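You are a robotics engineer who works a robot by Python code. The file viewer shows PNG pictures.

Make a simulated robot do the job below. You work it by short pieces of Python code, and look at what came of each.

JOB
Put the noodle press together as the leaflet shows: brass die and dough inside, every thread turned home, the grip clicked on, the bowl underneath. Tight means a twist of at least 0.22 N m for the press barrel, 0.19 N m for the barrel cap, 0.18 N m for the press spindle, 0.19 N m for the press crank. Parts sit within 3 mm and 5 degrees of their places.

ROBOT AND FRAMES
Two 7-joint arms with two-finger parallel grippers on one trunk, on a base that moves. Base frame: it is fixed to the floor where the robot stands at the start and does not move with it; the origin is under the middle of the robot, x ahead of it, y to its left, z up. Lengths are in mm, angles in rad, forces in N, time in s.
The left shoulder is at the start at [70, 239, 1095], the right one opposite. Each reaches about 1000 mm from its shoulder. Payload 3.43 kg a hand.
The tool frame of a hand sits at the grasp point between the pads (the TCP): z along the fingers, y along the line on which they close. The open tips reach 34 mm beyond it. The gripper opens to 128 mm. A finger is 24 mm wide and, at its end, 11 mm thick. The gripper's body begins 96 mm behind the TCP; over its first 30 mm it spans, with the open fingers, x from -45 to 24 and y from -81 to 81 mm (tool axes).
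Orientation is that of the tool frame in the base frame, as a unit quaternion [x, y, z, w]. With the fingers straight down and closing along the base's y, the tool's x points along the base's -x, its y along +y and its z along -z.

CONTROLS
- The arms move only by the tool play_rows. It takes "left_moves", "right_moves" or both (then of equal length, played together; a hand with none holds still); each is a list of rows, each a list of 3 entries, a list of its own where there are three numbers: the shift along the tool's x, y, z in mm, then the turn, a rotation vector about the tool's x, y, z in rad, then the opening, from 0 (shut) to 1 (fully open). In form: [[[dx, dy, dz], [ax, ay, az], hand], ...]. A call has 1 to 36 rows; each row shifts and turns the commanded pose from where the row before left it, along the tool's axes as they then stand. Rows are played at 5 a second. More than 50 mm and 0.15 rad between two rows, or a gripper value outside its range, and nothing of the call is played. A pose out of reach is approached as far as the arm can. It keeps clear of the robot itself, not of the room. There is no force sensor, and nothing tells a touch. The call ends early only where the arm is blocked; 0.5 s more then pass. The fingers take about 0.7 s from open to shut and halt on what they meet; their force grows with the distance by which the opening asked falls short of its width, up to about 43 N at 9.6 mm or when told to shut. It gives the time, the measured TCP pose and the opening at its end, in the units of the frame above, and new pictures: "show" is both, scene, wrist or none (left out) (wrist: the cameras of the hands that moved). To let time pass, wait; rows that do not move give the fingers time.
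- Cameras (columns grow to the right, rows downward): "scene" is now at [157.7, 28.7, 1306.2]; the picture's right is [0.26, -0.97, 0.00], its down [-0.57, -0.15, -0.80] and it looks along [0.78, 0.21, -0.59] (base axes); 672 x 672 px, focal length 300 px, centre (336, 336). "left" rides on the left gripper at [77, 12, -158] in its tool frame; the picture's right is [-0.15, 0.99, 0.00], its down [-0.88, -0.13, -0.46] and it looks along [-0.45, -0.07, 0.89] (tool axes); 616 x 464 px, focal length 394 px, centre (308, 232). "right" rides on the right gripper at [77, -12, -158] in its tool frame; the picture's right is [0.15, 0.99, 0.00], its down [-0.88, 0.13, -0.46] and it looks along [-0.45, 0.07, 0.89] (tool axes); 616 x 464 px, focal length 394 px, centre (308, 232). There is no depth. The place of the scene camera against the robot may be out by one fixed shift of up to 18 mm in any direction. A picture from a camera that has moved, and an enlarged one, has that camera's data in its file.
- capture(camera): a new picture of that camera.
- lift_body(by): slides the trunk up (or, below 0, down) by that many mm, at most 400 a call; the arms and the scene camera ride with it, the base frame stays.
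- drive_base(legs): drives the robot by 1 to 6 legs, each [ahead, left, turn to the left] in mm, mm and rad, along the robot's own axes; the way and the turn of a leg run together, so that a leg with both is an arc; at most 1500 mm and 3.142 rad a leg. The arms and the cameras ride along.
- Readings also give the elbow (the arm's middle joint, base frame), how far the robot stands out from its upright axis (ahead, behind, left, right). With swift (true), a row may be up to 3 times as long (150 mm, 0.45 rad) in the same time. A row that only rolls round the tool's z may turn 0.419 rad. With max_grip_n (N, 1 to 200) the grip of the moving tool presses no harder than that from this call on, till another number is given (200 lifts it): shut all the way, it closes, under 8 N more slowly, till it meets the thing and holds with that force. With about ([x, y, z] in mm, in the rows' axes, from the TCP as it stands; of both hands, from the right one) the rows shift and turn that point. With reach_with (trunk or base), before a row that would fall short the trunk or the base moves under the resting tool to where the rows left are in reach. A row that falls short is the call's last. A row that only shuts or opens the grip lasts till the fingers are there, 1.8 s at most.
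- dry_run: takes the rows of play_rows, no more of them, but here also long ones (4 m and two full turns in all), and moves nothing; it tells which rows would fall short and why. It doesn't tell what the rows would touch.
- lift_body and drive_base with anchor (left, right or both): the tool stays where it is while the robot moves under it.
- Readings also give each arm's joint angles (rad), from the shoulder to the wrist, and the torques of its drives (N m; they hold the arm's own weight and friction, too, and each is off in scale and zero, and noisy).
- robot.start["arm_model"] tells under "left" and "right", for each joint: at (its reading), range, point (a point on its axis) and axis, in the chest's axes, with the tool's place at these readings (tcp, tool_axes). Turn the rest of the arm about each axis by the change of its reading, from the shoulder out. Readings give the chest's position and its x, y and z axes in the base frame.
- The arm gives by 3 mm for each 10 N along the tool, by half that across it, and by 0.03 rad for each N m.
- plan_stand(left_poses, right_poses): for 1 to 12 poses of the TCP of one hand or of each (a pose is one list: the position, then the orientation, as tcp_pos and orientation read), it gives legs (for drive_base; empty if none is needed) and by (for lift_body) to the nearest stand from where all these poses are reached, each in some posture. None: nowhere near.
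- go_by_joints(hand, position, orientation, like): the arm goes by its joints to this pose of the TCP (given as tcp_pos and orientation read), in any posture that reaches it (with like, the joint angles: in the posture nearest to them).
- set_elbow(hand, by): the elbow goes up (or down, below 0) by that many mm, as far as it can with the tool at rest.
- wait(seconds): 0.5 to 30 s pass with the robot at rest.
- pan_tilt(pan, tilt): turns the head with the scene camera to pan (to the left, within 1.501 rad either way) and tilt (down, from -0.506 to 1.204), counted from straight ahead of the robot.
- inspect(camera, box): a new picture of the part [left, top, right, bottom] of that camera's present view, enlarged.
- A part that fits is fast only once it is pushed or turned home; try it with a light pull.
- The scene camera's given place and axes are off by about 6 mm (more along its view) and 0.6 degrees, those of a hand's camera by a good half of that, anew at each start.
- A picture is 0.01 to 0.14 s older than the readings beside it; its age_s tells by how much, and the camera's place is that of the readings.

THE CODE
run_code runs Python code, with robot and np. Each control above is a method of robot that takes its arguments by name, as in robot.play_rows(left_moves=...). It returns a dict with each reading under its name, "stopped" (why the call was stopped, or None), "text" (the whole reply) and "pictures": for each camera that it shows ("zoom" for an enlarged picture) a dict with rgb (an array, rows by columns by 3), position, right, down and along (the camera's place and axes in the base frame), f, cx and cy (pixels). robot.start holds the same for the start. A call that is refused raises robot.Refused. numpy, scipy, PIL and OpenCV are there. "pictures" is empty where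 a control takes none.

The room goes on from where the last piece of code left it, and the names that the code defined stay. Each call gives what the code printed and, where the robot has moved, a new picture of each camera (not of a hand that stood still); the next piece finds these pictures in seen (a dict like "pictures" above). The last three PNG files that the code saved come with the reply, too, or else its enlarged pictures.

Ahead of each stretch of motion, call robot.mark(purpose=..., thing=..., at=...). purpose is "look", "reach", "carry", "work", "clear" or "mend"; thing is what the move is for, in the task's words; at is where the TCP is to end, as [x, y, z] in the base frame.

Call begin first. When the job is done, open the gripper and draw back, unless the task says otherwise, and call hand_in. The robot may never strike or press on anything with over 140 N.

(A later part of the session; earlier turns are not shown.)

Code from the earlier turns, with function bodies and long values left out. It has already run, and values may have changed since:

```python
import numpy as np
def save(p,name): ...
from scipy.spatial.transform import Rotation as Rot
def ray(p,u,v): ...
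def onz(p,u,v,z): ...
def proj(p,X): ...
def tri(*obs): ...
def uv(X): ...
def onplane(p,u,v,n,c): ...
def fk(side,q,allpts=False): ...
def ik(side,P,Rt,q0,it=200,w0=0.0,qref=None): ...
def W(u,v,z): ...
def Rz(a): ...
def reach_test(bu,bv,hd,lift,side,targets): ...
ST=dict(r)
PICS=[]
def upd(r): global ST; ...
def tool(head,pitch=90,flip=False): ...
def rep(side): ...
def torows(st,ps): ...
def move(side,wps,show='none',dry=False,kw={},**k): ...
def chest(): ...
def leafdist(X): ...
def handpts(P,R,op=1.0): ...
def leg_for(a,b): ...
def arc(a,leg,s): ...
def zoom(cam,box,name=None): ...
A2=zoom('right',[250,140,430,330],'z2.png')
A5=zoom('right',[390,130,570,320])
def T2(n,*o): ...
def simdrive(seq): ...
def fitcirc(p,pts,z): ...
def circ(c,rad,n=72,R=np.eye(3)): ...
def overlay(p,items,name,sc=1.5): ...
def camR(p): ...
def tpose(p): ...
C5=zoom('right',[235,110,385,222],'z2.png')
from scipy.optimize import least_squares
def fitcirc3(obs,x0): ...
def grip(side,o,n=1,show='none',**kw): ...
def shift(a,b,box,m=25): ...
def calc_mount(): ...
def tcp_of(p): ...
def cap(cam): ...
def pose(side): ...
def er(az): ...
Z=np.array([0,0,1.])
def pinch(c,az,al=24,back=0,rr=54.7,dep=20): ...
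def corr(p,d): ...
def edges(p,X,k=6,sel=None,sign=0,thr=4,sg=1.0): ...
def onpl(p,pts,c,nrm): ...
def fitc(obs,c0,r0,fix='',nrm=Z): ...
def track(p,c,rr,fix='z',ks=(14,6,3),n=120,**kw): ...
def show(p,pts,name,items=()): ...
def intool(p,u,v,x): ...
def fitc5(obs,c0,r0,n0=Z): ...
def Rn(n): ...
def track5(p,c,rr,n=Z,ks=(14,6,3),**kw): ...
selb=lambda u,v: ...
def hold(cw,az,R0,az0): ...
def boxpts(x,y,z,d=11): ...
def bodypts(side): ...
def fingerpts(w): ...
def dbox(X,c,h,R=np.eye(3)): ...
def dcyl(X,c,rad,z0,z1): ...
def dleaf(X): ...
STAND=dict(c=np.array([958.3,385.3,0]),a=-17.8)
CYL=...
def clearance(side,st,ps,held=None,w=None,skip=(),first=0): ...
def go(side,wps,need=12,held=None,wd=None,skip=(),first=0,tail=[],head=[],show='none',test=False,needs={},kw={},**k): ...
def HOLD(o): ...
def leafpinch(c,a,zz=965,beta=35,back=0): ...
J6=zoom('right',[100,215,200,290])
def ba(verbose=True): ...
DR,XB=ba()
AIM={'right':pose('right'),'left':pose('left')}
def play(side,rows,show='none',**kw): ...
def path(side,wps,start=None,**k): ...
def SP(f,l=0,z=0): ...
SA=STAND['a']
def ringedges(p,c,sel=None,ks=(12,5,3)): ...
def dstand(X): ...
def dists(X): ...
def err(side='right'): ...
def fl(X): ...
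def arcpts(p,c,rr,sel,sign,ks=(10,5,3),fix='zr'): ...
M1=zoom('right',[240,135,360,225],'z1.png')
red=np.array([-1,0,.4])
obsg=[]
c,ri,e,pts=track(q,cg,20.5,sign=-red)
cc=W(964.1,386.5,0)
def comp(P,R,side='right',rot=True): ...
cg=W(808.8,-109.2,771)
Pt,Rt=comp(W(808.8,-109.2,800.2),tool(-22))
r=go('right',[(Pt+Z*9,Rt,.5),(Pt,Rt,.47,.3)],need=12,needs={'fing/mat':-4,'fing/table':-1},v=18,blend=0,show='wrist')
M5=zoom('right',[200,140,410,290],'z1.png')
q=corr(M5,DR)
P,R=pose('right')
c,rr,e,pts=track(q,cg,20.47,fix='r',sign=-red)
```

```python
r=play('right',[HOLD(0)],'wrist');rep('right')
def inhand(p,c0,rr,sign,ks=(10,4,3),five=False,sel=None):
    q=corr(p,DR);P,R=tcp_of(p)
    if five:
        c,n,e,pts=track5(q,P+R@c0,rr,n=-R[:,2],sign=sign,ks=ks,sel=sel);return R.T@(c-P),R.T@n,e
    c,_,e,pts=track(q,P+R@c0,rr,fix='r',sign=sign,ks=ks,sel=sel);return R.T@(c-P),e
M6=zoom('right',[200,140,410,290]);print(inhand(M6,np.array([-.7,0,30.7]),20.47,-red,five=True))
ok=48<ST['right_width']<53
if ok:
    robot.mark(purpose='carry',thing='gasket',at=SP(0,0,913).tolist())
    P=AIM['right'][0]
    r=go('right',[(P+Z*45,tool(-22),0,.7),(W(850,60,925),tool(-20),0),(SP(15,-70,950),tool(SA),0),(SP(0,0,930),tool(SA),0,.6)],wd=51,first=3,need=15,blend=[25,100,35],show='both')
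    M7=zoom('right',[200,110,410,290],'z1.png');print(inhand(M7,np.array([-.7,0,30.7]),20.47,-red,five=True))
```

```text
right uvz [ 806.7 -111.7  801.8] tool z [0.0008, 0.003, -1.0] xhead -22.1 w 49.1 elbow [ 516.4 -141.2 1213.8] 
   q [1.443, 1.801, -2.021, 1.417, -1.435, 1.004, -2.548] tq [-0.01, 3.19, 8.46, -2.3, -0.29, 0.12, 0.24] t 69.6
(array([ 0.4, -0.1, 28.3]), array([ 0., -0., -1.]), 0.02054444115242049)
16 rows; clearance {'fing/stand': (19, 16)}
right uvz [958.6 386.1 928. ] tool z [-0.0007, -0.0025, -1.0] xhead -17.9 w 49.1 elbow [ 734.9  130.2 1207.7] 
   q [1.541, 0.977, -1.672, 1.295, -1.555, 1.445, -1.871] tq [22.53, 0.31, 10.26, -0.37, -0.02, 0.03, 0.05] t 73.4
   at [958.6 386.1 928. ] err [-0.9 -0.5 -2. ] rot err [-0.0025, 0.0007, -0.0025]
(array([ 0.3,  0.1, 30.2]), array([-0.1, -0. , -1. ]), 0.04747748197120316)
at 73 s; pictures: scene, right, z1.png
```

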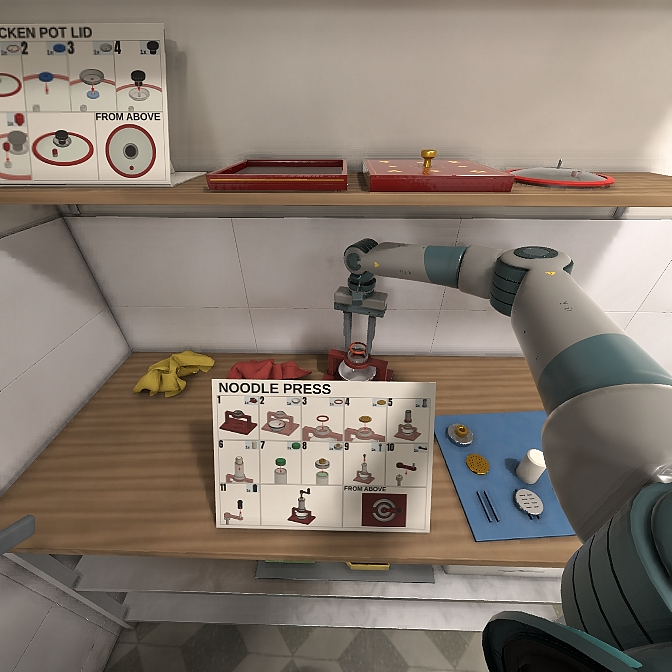

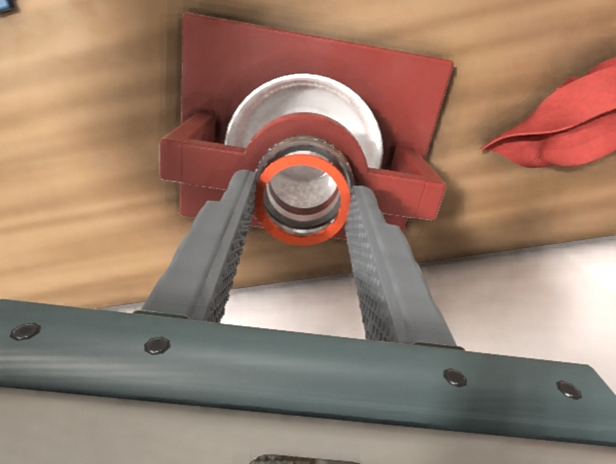

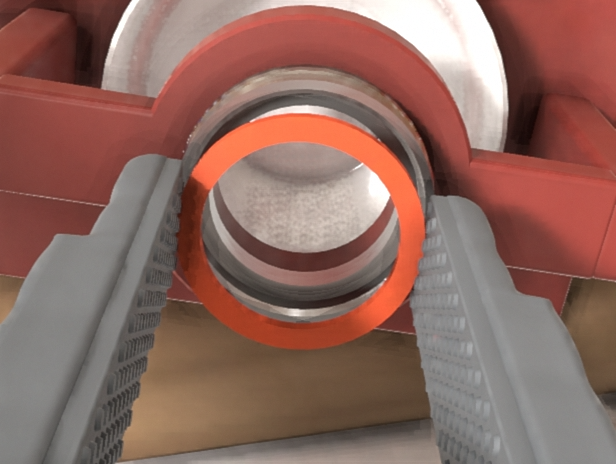

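```python
def fitmulti(p,parts,c0,fixz=False,ks=(10,5,3),tilt=False):
    """coaxial circles: parts=[(dz,r,sign,sel)], common offset fitted"""
    x=np.r_[c0,0,0].astype(float)
    def un(x): return np.array([x[0],x[1],c0[2] if fixz else x[2]]),(Rot.from_rotvec([x[3],x[4],0]).as_matrix() if tilt else np.eye(3))
    for k in ks:
        c,Rr=un(x);E=[edges(p,circ(c+Rr[:,2]*dz,rr,160,Rr),k,sel=sel,sign=sg) for dz,rr,sg,sel in parts]
        def f(x):
            c,Rr=un(x);n=Rr[:,2]
            return np.concatenate([np.linalg.norm(onpl(p,e,c+n*dz,n)-c-n*dz,axis=1)-rr for e,(dz,rr,_,_) in zip(E,parts) if len(e)]+[[1e-4*(x[2]-c0[2]),1e-3*x[3],1e-3*x[4]]])
        s=least_squares(f,x,loss='cauchy',f_scale=.15,x_scale=[1,1,1,.03,.03]);x=s.x
    c,Rr=un(x);return c,Rr[:,2],float(np.median(np.abs(s.fun))),np.vstack([e for e in E if len(e)])
q=corr(M7,DR);P,R=tcp_of(M7)
cgh,n,e,pg=fitmulti(q,[(0,20.47,-red,lambda u,v:v<270),(0,25.55,red,lambda u,v:v>275)],P+R@[.3,.1,30.2],tilt=True);print('gasket in hand',R.T@(cgh-P),np.round(R.T@n,3).tolist(),e)
for zb in (849,851,853):
    c1,r1,e1,p1=arcpts(q,SP(0,0,zb),40,lambda u,v:v<60 and 200<u<430,1,fix='z',ks=(14,6,3));c2,r2,e2,p2=arcpts(q,SP(0,0,zb),22,lambda u,v:205<v<300 and 220<u<390,-1,fix='z',ks=(14,6,3))
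    print(zb,fl(c1),round(r1,2),fl(c2),round(r2,2))
show(q,np.vstack([pg,p1,p2]),'z1.png',[circ(SP(0,0,877.5),29.4)])
M8=zoom('right',[205,55,415,213]);c,_,e,pb=track(corr(M8,DR),SP(0,0,818),56.1,fix='r',sign=-1,sel=lambda u,v:v<270);print('bowl',fl(c),e)
M9=zoom('scene',[335,330,380,375],'z2.png')
```

```text
gasket in hand [ 0.3  0.  28.6] [0.014, -0.037, -0.999] 0.0407258245499591
849 [ -1.3   0.3 849. ] 40.29 [ -1.4   0.4 849. ] 22.25
851 [ -0.6   0.2 851. ] 39.93 [ -0.7   0.3 851. ] 22.08
853 [  0.    0.1 853. ] 39.59 [ -0.    0.2 853. ] 21.89
bowl [  1.2  -0.6 818.3] 0.029181284021632337
at 73 s; pictures: z1.png, z2.png
```

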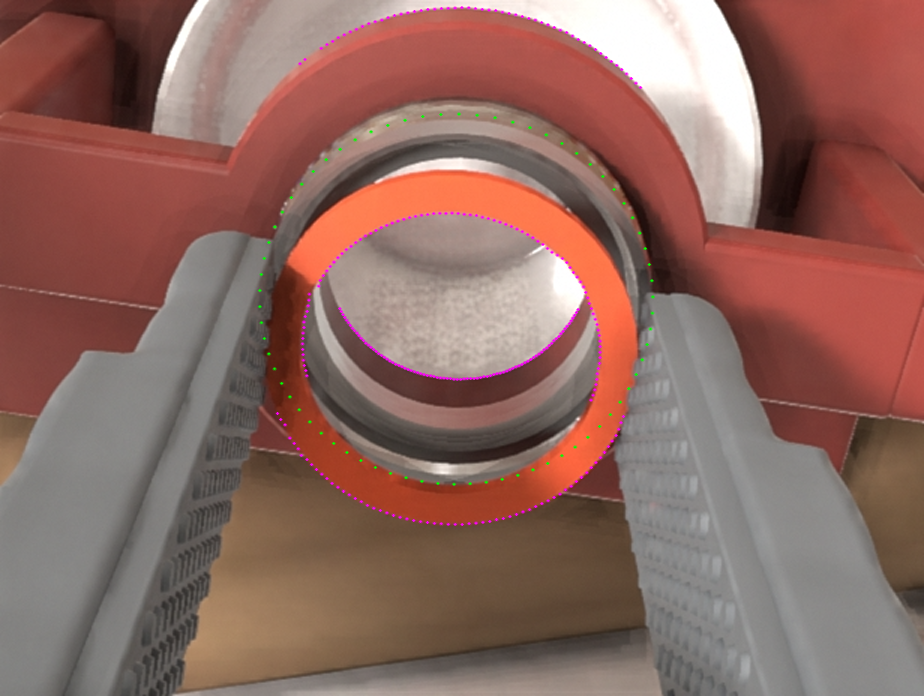

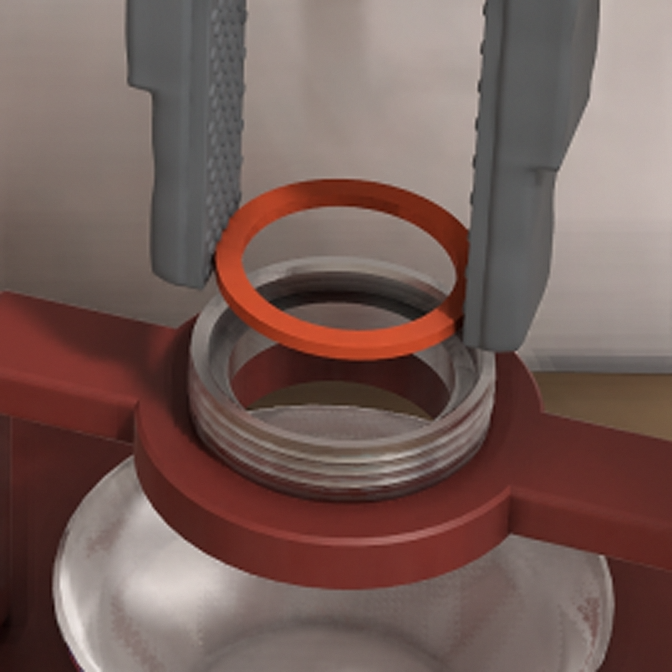

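```python
STAND['c']=np.array([*uv(SP(-.5,.2))[:2],0])
d=SP(0,0,0)-cgh;d[2]=912.3-P[2]
r=go('right',[(AIM['right'][0]+d,None,0)],wd=51,need=0,v=8,show='wrist')
def stand_in(p,sel1=lambda u,v:True,sel2=lambda u,v:True):
    q=corr(p,DR);c,n,e,pts=fitmulti(q,[(0,39.85,1,sel1),(0,22.04,-1,sel2)],SP(0,0,851.3),ks=(12,5,3));return c,e,pts
N1=zoom('right',[200,110,410,290]);q=corr(N1,DR);P,R=tcp_of(N1)
cgh,n,e,pg=fitmulti(q,[(0,20.47,-red,lambda u,v:v<270),(0,25.55,red,lambda u,v:v>275)],P+R@[.3,0,28.6],tilt=True);print('gasket in hand',R.T@(cgh-P),np.round(R.T@n,3).tolist(),e,fl(cgh))
c,e,pts=stand_in(N1,lambda u,v:v<75 and 215<u<410,lambda u,v:225<v<320 and 220<u<390);print('stand',fl(c),e)
show(q,np.vstack([pg,pts]),'z1.png',[circ([c[0],c[1],c[2]+26.2],29.4)]);N2=zoom('scene',[335,330,380,375],'z2.png')
```

```text
4 rows; clearance {'fing/stand': (3, 4)}
right uvz [960.1 387.3 911.3] tool z [-0.0028, -0.0033, -1.0] xhead -18.0 w 49.1 elbow [ 739.2  134.9 1201.7] 
   q [1.517, 0.967, -1.674, 1.274, -1.559, 1.422, -1.881] tq [21.54, 1.78, 9.91, -0.88, 0.0, 0.01, 0.01] t 75.1
   at [960.1 387.3 911.3] err [-1.2  0.2 -3. ] rot err [-0.0033, 0.0028, -0.0038]
gasket in hand [ 0.5 -0.1 28.2] [0.01, -0.039, -0.999] 0.04355419586252118 [  0.7   0.5 883. ]
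stand [  1.3  -0.5 850. ] 0.014921146271912988
at 75 s; pictures: scene, right, z1.png, z2.png
```

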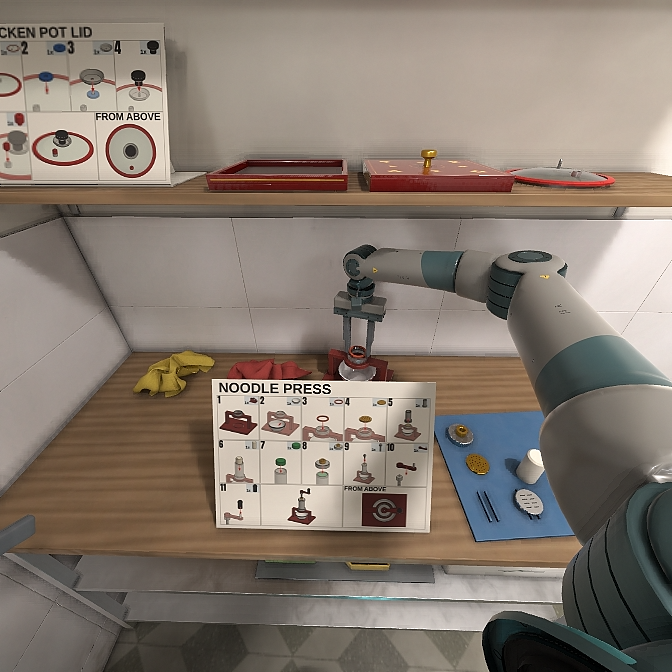

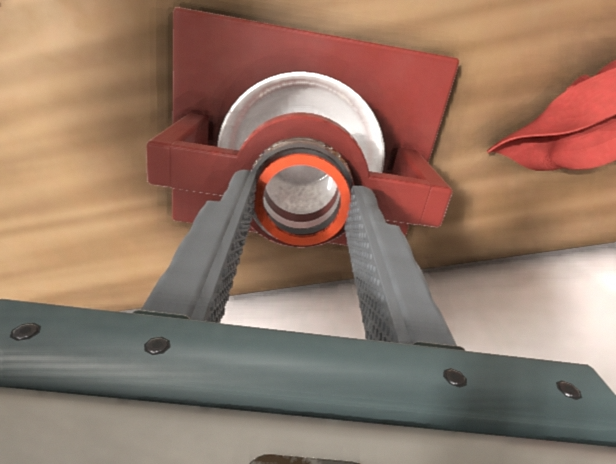

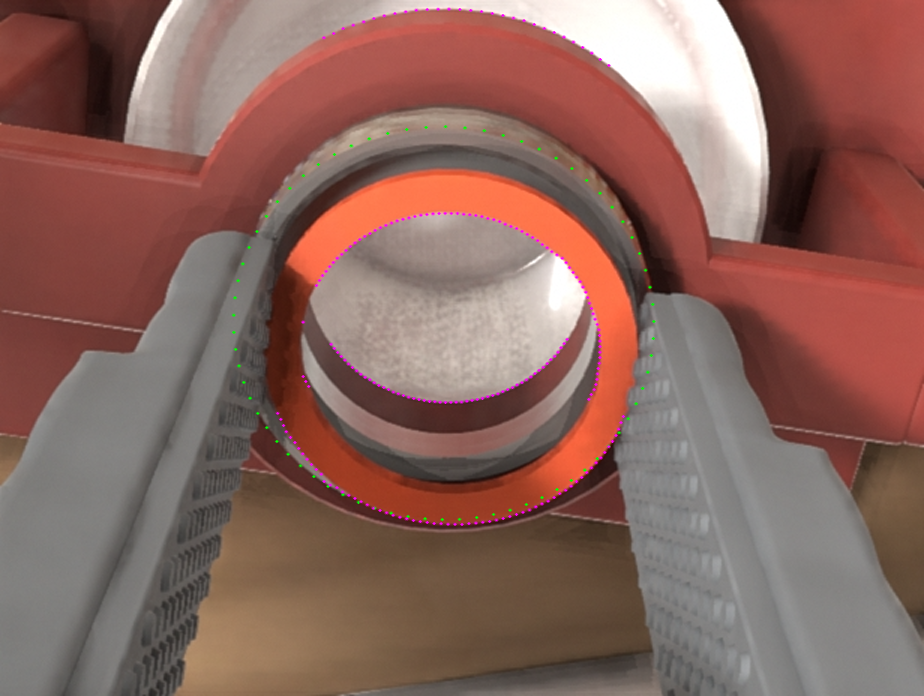

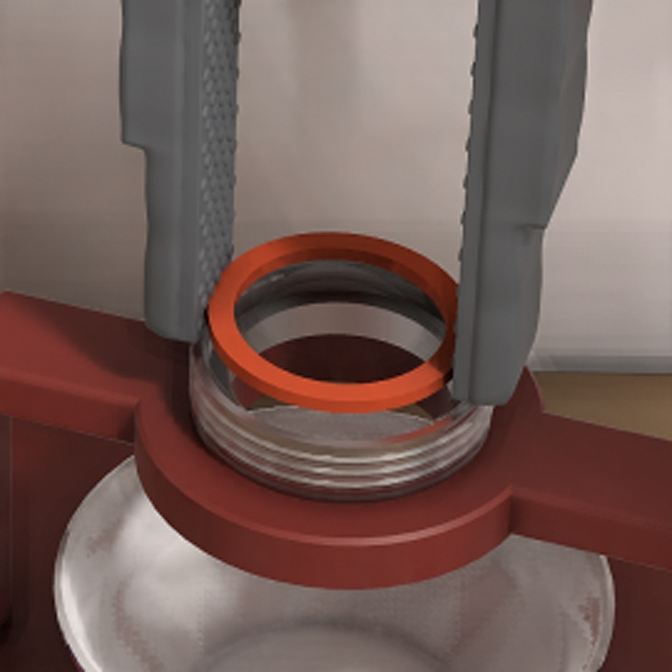

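```python
d=c-cgh;d[2]=-1.3
Pa,Ra=AIM['right']
r=play('right',[[list(Ra.T@d),[0,0,0],0],HOLD(0),HOLD(0),HOLD(.46)],'wrist');rep('right')
N3=zoom('right',[200,110,410,290],'z1.png');N4=zoom('scene',[335,330,380,375],'z2.png')
```

```text
right uvz [959.9 386.3 910.4] tool z [-0.0016, -0.0026, -1.0] xhead -18.0 w 58.9 elbow [ 733.9  135.1 1201.8] 
   q [1.515, 0.969, -1.674, 1.274, -1.559, 1.421, -1.883] tq [21.89, 1.38, 9.91, 0.26, -0.06, 0.09, 0.14] t 76.2
at 76 s; pictures: scene, right, z1.png, z2.png
```

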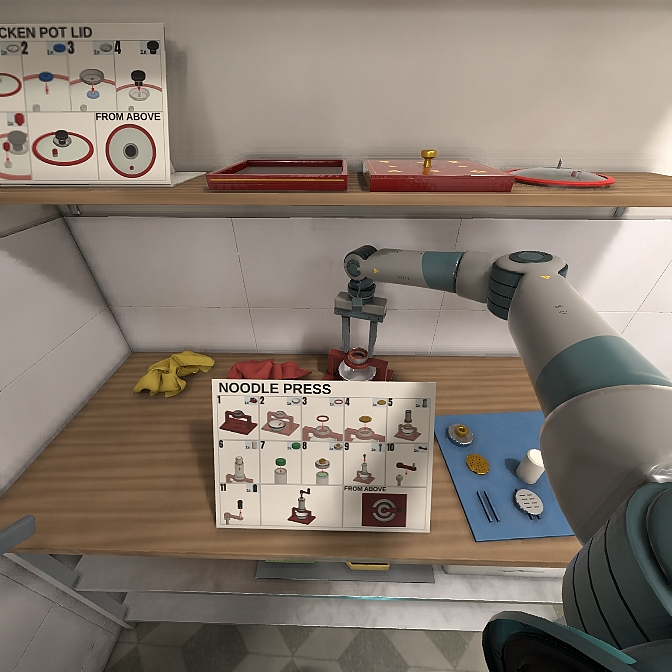

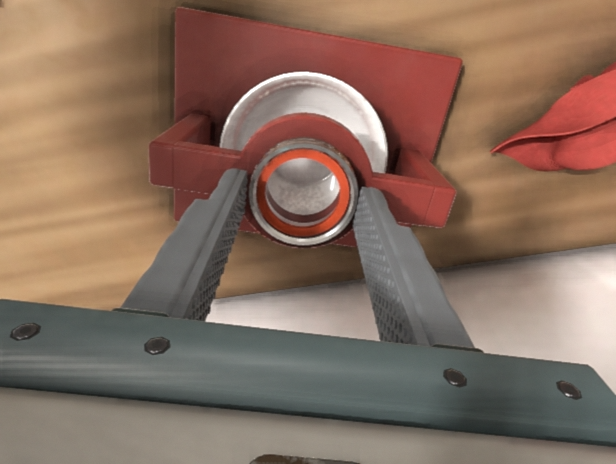

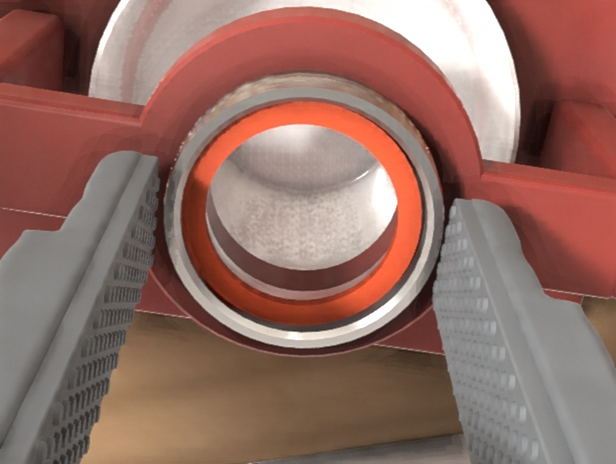

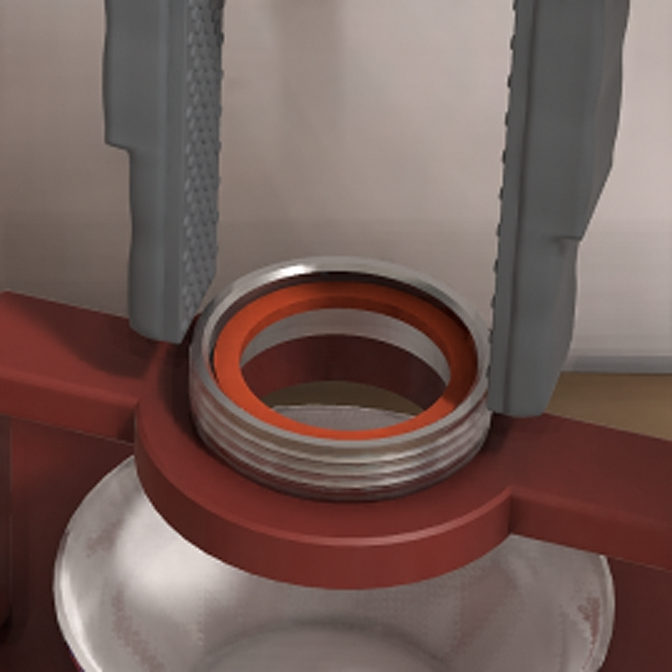

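```python
q=corr(N3,DR)
cgs,n,e,pg=fitmulti(q,[(0,20.47,-red,lambda u,v:v<230),(0,25.55,red,lambda u,v:v>240)],SP(1,0,873.5),tilt=True);print('gasket',fl(cgs),np.round(n,3).tolist(),e)
c,e,pts=stand_in(N3,lambda u,v:v<75 and 215<u<410,lambda u,v:225<v<320 and 220<u<390);print('stand',fl(c),e)
c,rr,e,pts=track(q,c+Z*26.2,29.4,fix='r',sign=-1,sel=lambda u,v:v>260,ks=(6,4,3));print('rim',fl(c),e)
cd,rr,e,pts=track(corr(A5,DR),W(688,112,774),25.5,sign=[-1,-.5,1],ks=(14,6,3));print('die',uv(cd),rr,e)
robot.mark(purpose='clear',thing='gasket',at=SP(0,0,945).tolist())
robot.mark(purpose='reach',thing='brass die',at=(cd+Z*28).tolist())
CYL.pop('die')
r=go('right',[(SP(3,-5,955),tool(SA),.5),(W(835,170,940),tool(-18),.54),(cd+Z*135,tool(-12),.54),(cd+Z*68,tool(-12),.54,.7)],need=15,needs={'fing/stand':-2},blend=[25,80,40],show='both')
```

```text
gasket [  1.4  -0.4 872.7] [-0.001, -0.005, 1.0] 0.04291750178882836
stand [  1.5   0.2 850.6] 0.02293046881299432
rim [  0.9   0.3 875.3] 0.008683517361410154
die [686.2 115.7 774. ] 25.421361190270936 0.10367901839291527
13 rows; clearance {'fing/stand': (9, 1), 'fing/cap': (23, 13), 'fing/dough': (39, 13), 'body/leaflet': (39, 10), 'fing/mat': (40, 13)}
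right uvz [683.2 117.8 840.9] tool z [-0.0062, -0.0016, -1.0] xhead -12.3 w 69.0 elbow [ 516.4 -140.2 1225.3] 
   q [1.391, 1.806, -1.892, 2.213, -1.847, 1.157, -1.829] tq [2.0, 4.56, 7.26, 1.53, -0.26, -0.04, 0.21] t 79.3
   at [683.2 117.8 840.9] err [-3.   2.  -1.1] rot err [-0.0016, 0.0062, -0.0059]
at 79 s; pictures: scene, right
```

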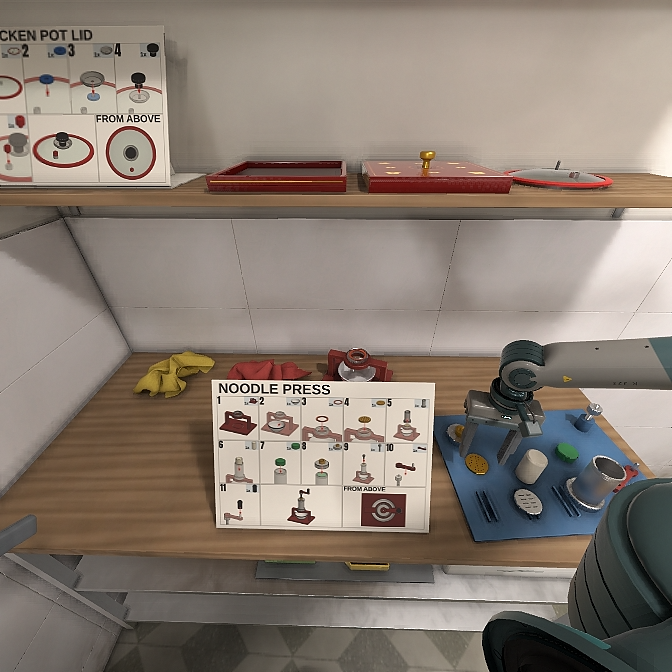

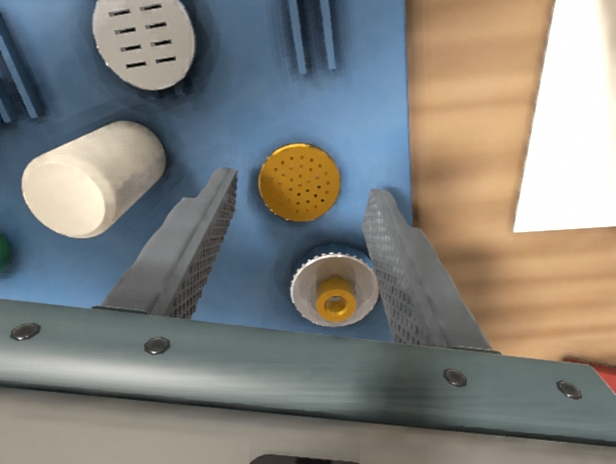

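```python
O0=r['pictures']['right'];O1=zoom('right',[240,137,360,227],'z1.png');O2=zoom('right',[10,110,185,245],'z2.png');O3=zoom('right',[275,237,395,332],'z3.png')
q=corr(O1,DR);P,R=tcp_of(O1)
for z in (771,773,775):
    c,rr,e,pts=track(q,W(686,116,z),25.3,sign=[-1,-.5,1],ks=(25,8,3),sel=lambda u,v:v>170);print(uv(c),rr,e,R.T@(c-P))
```

```text
[687.3 115.6 771. ] 25.726257457811826 0.01262923914945091 [-4.9 -1.1 69.8]
[686.6 115.6 773. ] 25.505019757997527 0.013535050354576583 [-4.1 -1.1 67.8]
[685.9 115.7 775. ] 25.286544217666435 0.014275573028371014 [-3.4 -1.2 65.8]
at 79 s; pictures: z1.png, z2.png, z3.png
```

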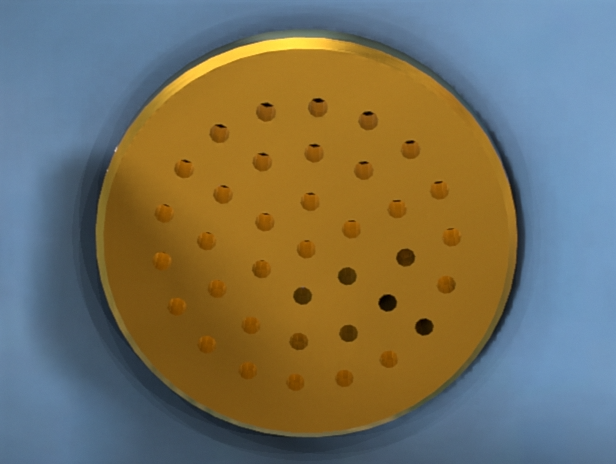

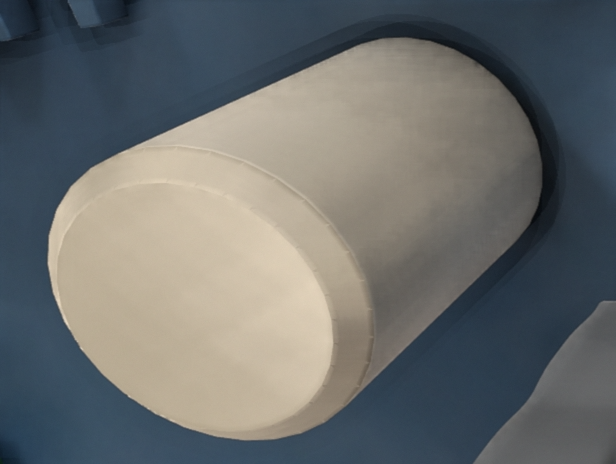

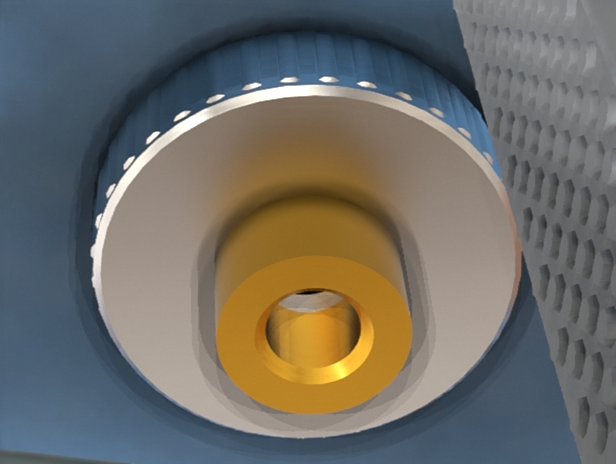

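```python
cd=W(686.6,115.6,773)
Pt,Rt=comp(W(686.6,115.6,802.3),tool(-12),rot=False)
r=go('right',[(Pt+Z*9,Rt,.5),(Pt,Rt,.47,.3)],need=12,needs={'fing/mat':-4,'fing/table':-1},v=18,blend=0,tail=[HOLD(0)],show='wrist')
O4=zoom('right',[200,140,410,290],'z1.png');brass=[-1,-.5,1]
print(inhand(O4,np.array([0,0,29.5]),25.5,brass,sel=lambda u,v:v>230,ks=(20,6,3)))
```

```text
5 rows; clearance {'fing/mat': (1, 5), 'fing/table': (6, 5), 'fing/cap': (18, 5), 'fing/dough': (39, 1)}
right uvz [685.9 112.6 802.9] tool z [-0.0028, -0.0024, -1.0] xhead -12.4 w 49.9 elbow [ 531.7 -128.1 1216.9] 
   q [1.391, 1.759, -2.004, 2.154, -1.908, 1.054, -1.808] tq [2.23, 4.63, 7.38, 1.93, -0.04, 0.05, 0.17] t 81.5
   at [685.9 112.6 802.9] err [-3.7 -1.  -0.5] rot err [-0.0024, 0.0028, -0.0067]
(array([ 1.1, -0.3, 28.5]), 0.06571655591675807)
at 82 s; pictures: scene, right, z1.png
```

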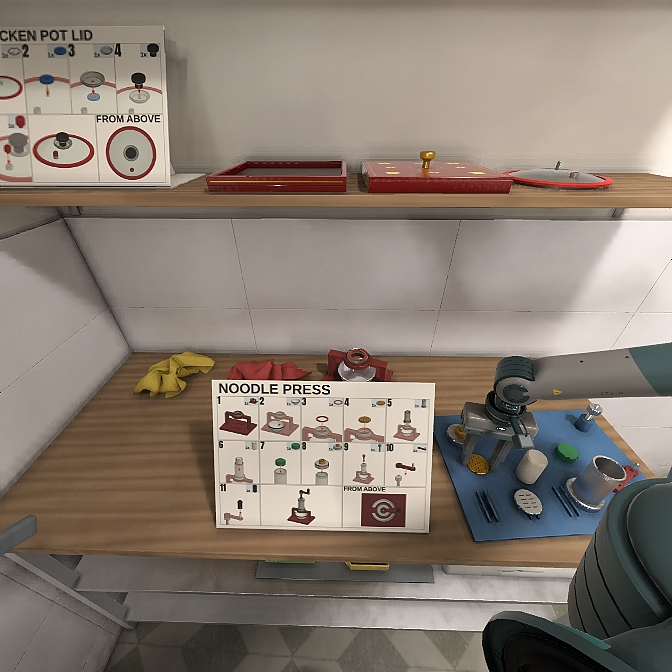

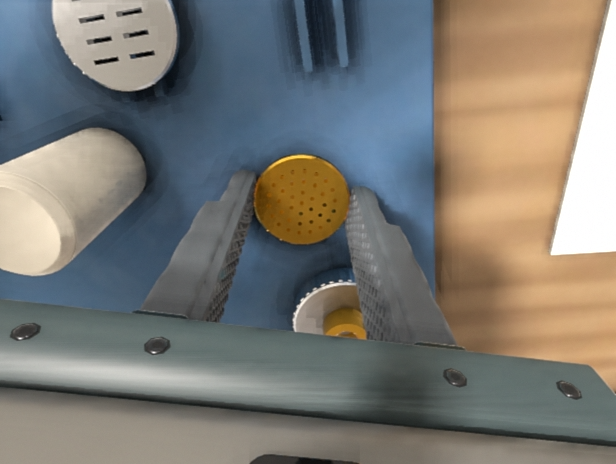

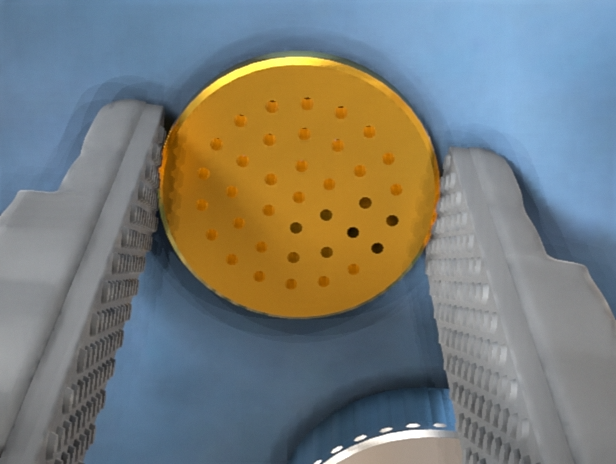

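```python
STAND['c']=np.array([*uv(SP(1.0,0))[:2],0]);print(STAND['c'])
robot.mark(purpose='carry',thing='brass die',at=SP(0,0,911).tolist())
P=AIM['right'][0]
r=go('right',[(P+Z*60,tool(-12),0,.8),(W(790,160,935),tool(-15),0),(SP(15,-60,945),tool(SA),0),(SP(-1.1,0,923)+W(1.1,0,2.5),tool(SA),0,.5)],wd=51,first=3,need=10,blend=[30,90,30],show='both')
O5=zoom('right',[200,110,410,290]);q=corr(O5,DR);P,R=tcp_of(O5)
cdh,n,e,pg=fitmulti(q,[(0,25.5,0,lambda u,v:v>275)],P+R@[1.1,-.3,28.5]);print('die in hand',R.T@(cdh-P),e,fl(cdh))
c,n,e,pts=fitmulti(q,[(0,39.85,1,lambda u,v:v<75 and 200<u<425)],SP(0,0,850.6),fixz=True,ks=(14,6,3));print('stand',fl(c),e)
show(q,np.vstack([pg,pts]),'z1.png',[circ(c+Z*25.2,29.4)]);O6=zoom('scene',[335,330,380,375],'z2.png')
```

```text
[959.1 386.9   0. ]
14 rows; clearance {'fing/stand': (14, 14), 'fing/cap': (23, 3), 'body/leaflet': (37, 4)}
right uvz [958.8 385.8 922.4] tool z [-0.006, -0.003, -1.0] xhead -18.1 w 49.9 elbow [ 734.5  131.9 1207.2] 
   q [1.52, 0.97, -1.662, 1.278, -1.557, 1.438, -1.881] tq [22.34, 0.24, 9.54, -1.01, -0.11, 0.1, 0.11] t 84.9
   at [958.8 385.8 922.4] err [-2.5 -0.9 -3.1] rot err [-0.003, 0.006, -0.005]
die in hand [ 0.4 -0.  29.1] 0.010436135621556986 [  0.4  -1.4 893.3]
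stand [  0.6  -1.  850.6] 0.01123224550798696
at 85 s; pictures: scene, right, z1.png, z2.png
```

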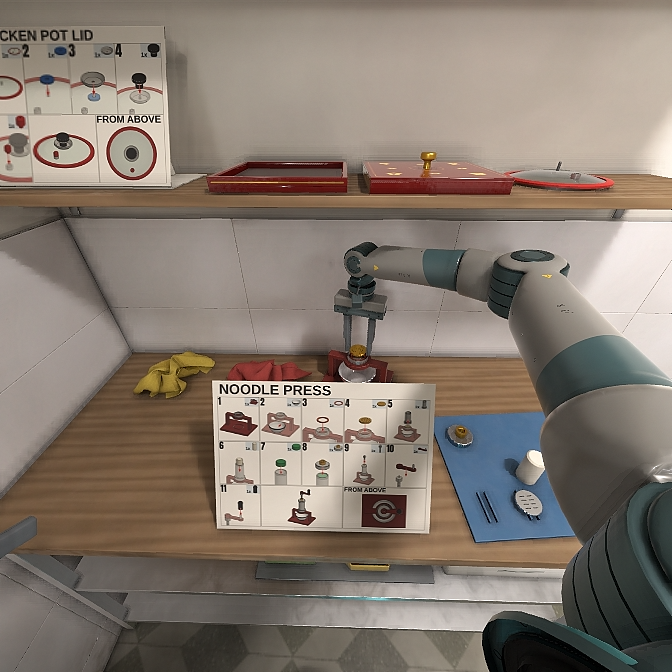

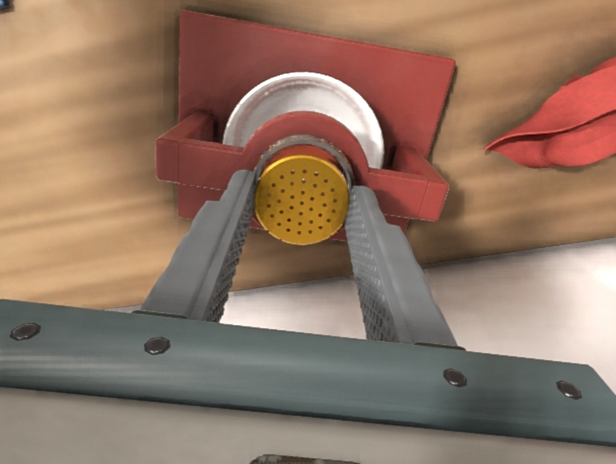

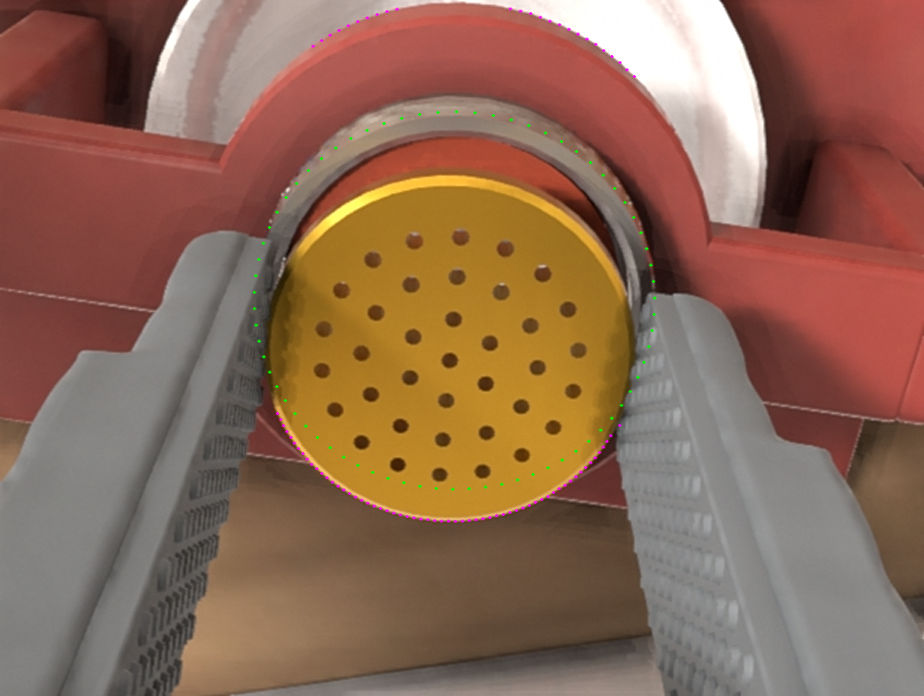

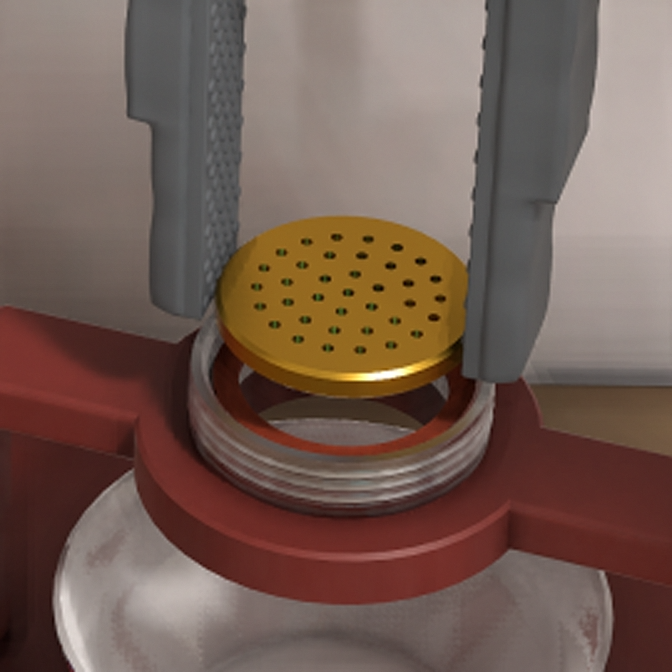

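```python
d=c-cdh;d[2]=909.8-P[2]
r=go('right',[(AIM['right'][0]+d,None,0)],wd=51,need=-2,v=6,show='none')
O7=zoom('right',[200,110,410,290]);q=corr(O7,DR);P,R=tcp_of(O7)
cdh=P+R@[.4,0,29.1]
c,n,e,pts=fitmulti(q,[(0,39.85,1,lambda u,v:v<75 and 200<u<425)],SP(0,0,850.6),fixz=True,ks=(14,6,3));print('die',fl(cdh),'stand',fl(c),e)
d=c-cdh;d[2]=0
if np.linalg.norm(d)<2:
    rows=([[list(AIM['right'][1].T@d),[0,0,0],0],HOLD(0)] if np.linalg.norm(d)>.6 else [])+[HOLD(.46)]
    r=play('right',rows,'wrist');rep('right')
O8=zoom('right',[200,110,410,290],'z1.png');O9=zoom('scene',[335,330,380,375],'z2.png')
```

```text
4 rows; clearance {'fing/stand': (2, 4)}
right uvz [960.6 387.7 911.7] tool z [-0.007, -0.0005, -1.0] xhead -18.0 w 49.9 elbow [ 735.3  138.3 1200.3] 
   q [1.501, 0.965, -1.663, 1.265, -1.562, 1.419, -1.887] tq [24.6, 2.2, 9.93, -0.45, -0.13, 0.21, 0.1] t 86.5
   at [960.6 387.7 911.7] err [-0.6  0.7 -1.2] rot err [-0.0005, 0.007, -0.0035]
die [ -0.6   1.2 882.6] stand [ -0.1   0.6 850.6] 0.03185512024874981
right uvz [959.3 386.3 910.7] tool z [-0.0074, -0.0026, -1.0] xhead -17.9 w 58.8 elbow [ 738.3  134.1 1203.2] 
   q [1.501, 0.967, -1.662, 1.269, -1.562, 1.421, -1.887] tq [22.68, 1.81, 9.37, -0.8, 0.02, 0.18, 0.16] t 87.3
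at 87 s; pictures: scene, right, z1.png, z2.png
```

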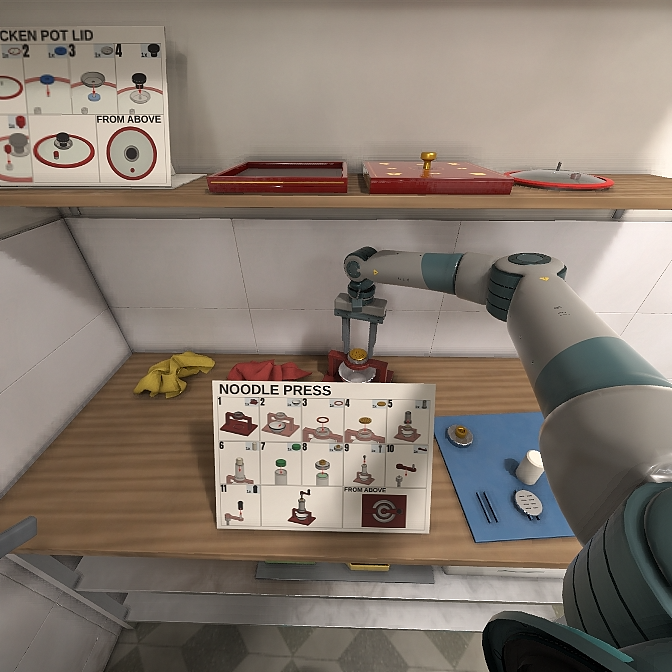

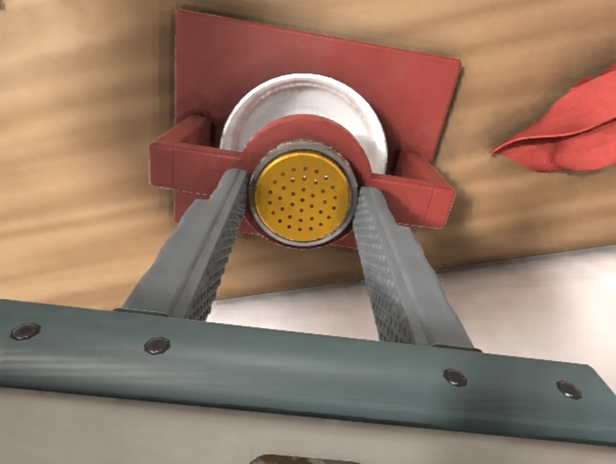

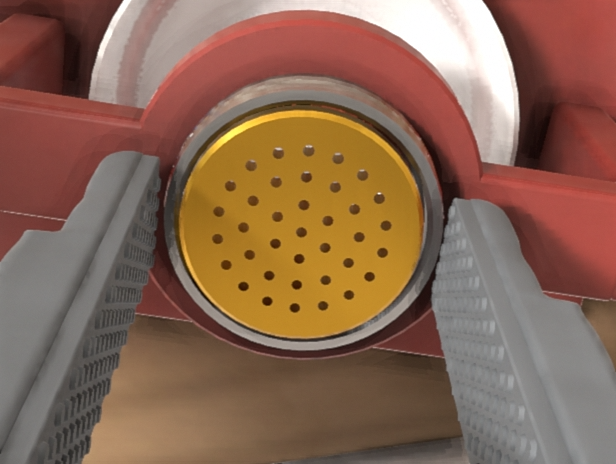

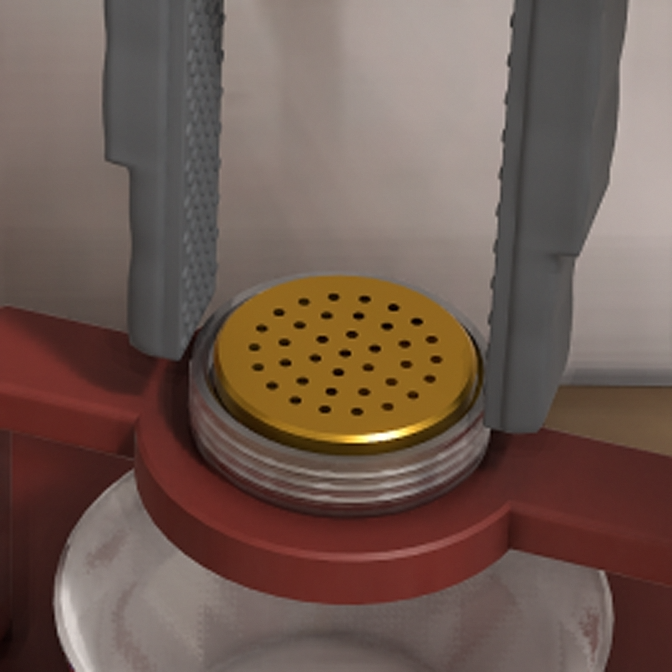

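```python
q=corr(O8,DR)
cds,n,e,pg=fitmulti(q,[(0,25.5,-1,lambda u,v:v>235),(1,24.5,1,lambda u,v:v<150)],SP(0,0,877.5),tilt=True,ks=(6,4,3));print('die',fl(cds),np.round(n,3).tolist(),e)
c,rr,e,pts=track(q,SP(0,0,876),29.4,fix='r',sign=-1,sel=lambda u,v:v>270,ks=(6,4,3));print('rim',fl(c),e)
cbr,rr,e,pts=track(corr(A2,DR),W(616,-88,880),27,sign=0,ks=(6,4,3));print('barrel top',uv(cbr),rr,e)
robot.mark(purpose='clear',thing='brass die',at=SP(0,0,950).tolist())
robot.mark(purpose='reach',thing='press barrel',at=W(616,-88,850).tolist())
r=go('right',[(SP(3,-5,960),tool(SA),.5),(W(815,130,965),tool(-22),.6),(W(630,-72,965),tool(-30),.62),(W(616,-88,935),tool(-30),.62,.7)],need=15,needs={'fing/stand':-2},blend=[25,100,20],show='both')
Q0=r['pictures']['right'];Q1=zoom('right',[205,85,405,250],'z1.png')
```

```text
die [  0.4  -0.4 878.3] [0.012, 0.001, 1.0] 0.015842193104749214
rim [  0.2  -0.  875.7] 0.01167005450387748
barrel top [614.7 -86.4 880. ] 25.86181497134955 0.218078191907912
16 rows; clearance {'fing/stand': (9, 1), 'fing/barrel': (17, 16)}
right uvz [611.2 -87.9 934.5] tool z [-0.001, 0.0002, -1.0] xhead -30.2 w 79.5 elbow [ 288.3 -184.7 1198.1] 
   q [1.63, 2.363, -1.724, 2.103, -1.663, 1.496, -2.231] tq [-10.03, -1.04, 9.89, 0.39, -0.07, 0.15, 0.14] t 91.3
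   at [611.2 -87.9 934.5] err [-4.8  0.1 -0.5] rot err [0.0002, 0.001, -0.0031]
at 91 s; pictures: scene, right, z1.png
```

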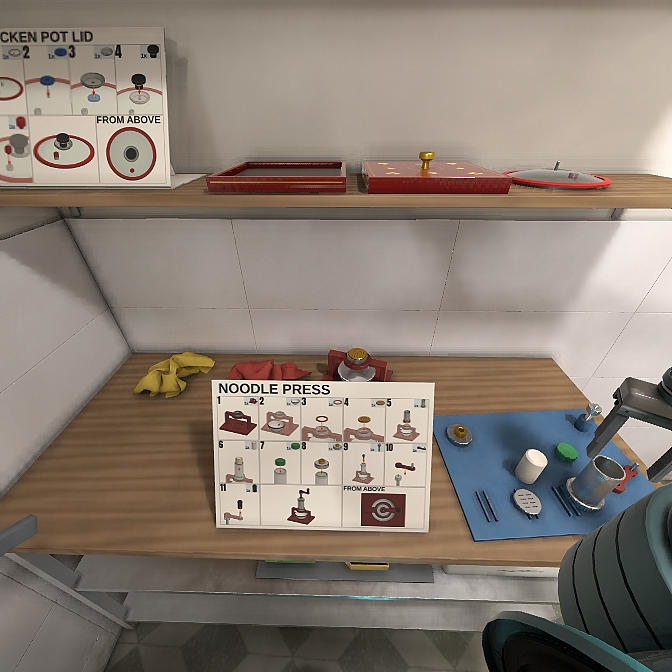

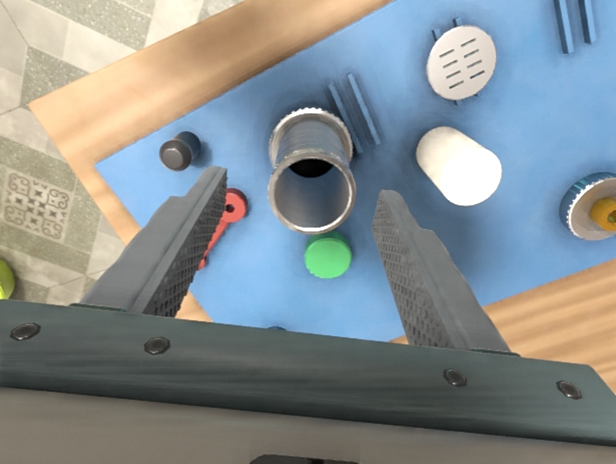

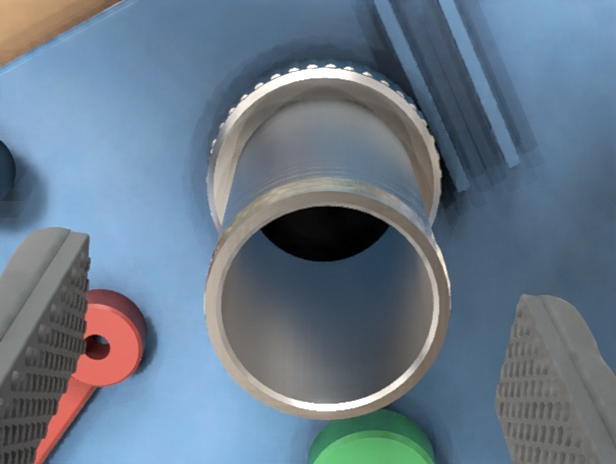

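```python
q=corr(Q1,DR);P,R=tcp_of(Q1)
for z in (876,880,884):
    c,rr,e=fitcirc(q,[(204,305),(451,298),(328,420),(240,386),(415,385)],z)
    c,rr,e,pts=track(q,c,rr,sign=-1,sel=lambda u,v:v>290,ks=(5,3));print('top outer',uv(c),round(rr,2),round(e,2))
    c,rr,e=fitcirc(q,[(222,305),(433,303),(328,205),(328,402)],z)
    c,rr,e,pts=track(q,c,rr,sign=1,ks=(5,3));print('   bore',uv(c),round(rr,2),round(e,2))
for z in (784,788,792):
    c,rr,e=fitcirc(q,[(209,180),(439,175),(325,70),(245,102),(405,100)],z);print('nut top',uv(c),round(rr,2),round(e,2))
for z in (778,782,786):
    c,rr,e=fitcirc(q,[(262,228),(290,252),(325,261),(362,250),(387,226)],z);print('bore bottom',uv(c),round(rr,2),round(e,2))
Q2=zoom('scene',[555,445,645,520],'z1.png')
```

```text
top outer [620.  -85.2 876. ] 26.59 0.04
   bore [619.8 -85.2 876. ] 22.77 0.05
top outer [618.5 -84.7 880. ] 26.11 0.04
   bore [618.4 -84.7 880. ] 22.36 0.05
top outer [617.  -84.2 884. ] 25.63 0.04
   bore [616.9 -84.1 884. ] 21.95 0.04
nut top [619.  -84.4 784. ] 33.23 0.17
nut top [617.9 -84.1 788. ] 32.81 0.17
nut top [616.9 -83.7 792. ] 32.39 0.17
bore bottom [620.9 -85.3 778. ] 21.8 0.1
bore bottom [619.8 -84.9 782. ] 21.53 0.09
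bore bottom [618.8 -84.5 786. ] 21.26 0.09
at 91 s; pictures: z1.png
```

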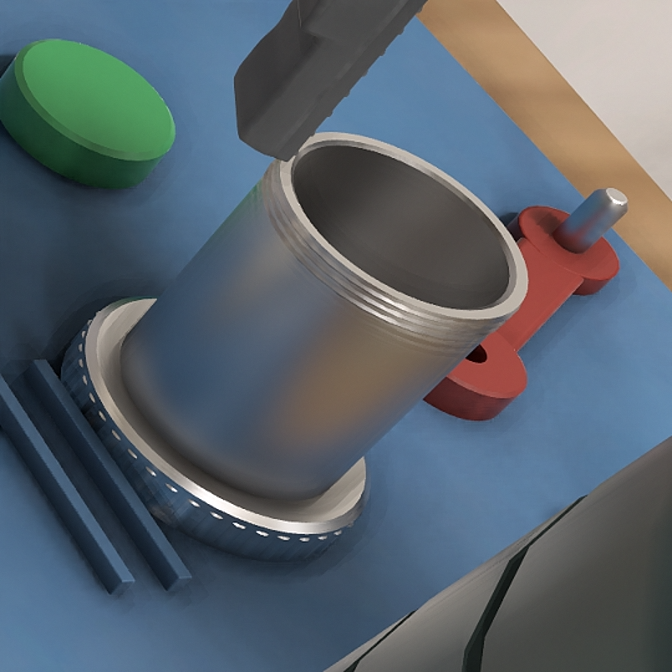

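```python
CYL['barrel']=(618.4,-84.7,26.2,768,880)
Pt,Rt=comp(W(618.4,-84.7,853),tool(-30),rot=False)
r=go('right',[(Pt+Z*55,Rt,.6),(Pt,Rt,.52,.8)],need=12,needs={'fing/barrel':2},v=28,blend=10,tail=[HOLD(0)],show='wrist',kw=dict(max_grip_n=200))
Q3=zoom('right',[185,130,445,345],'z1.png');q=corr(Q3,DR);P,R=tcp_of(Q3)
c,rr,e,pts=track(q,P+R@[0,0,-27],22.36,fix='r',sign=1,ks=(25,8,3),sel=lambda u,v:v<330);print('top in hand',R.T@(c-P),e,uv(c))
```

```text
5 rows; clearance {'fing/barrel': (5, 5), 'fing/dough': (29, 5)}
right uvz [619.  -85.6 853.7] tool z [-0.0053, 0.0014, -1.0] xhead -30.2 w 51.0 elbow [ 307.5 -183.4 1177.2] 
   q [1.679, 2.318, -1.955, 2.044, -1.777, 1.339, -2.211] tq [-10.18, -2.66, 9.47, 1.14, -0.03, -0.08, 0.01] t 93.6
   at [619.  -85.6 853.7] err [-4.2 -0.8  0.2] rot err [0.0014, 0.0053, -0.0029]
top in hand [  1.3  -0.2 -25.6] 0.020908530581413842 [617.9 -85.2 879.3]
at 94 s; pictures: scene, right, z1.png
```

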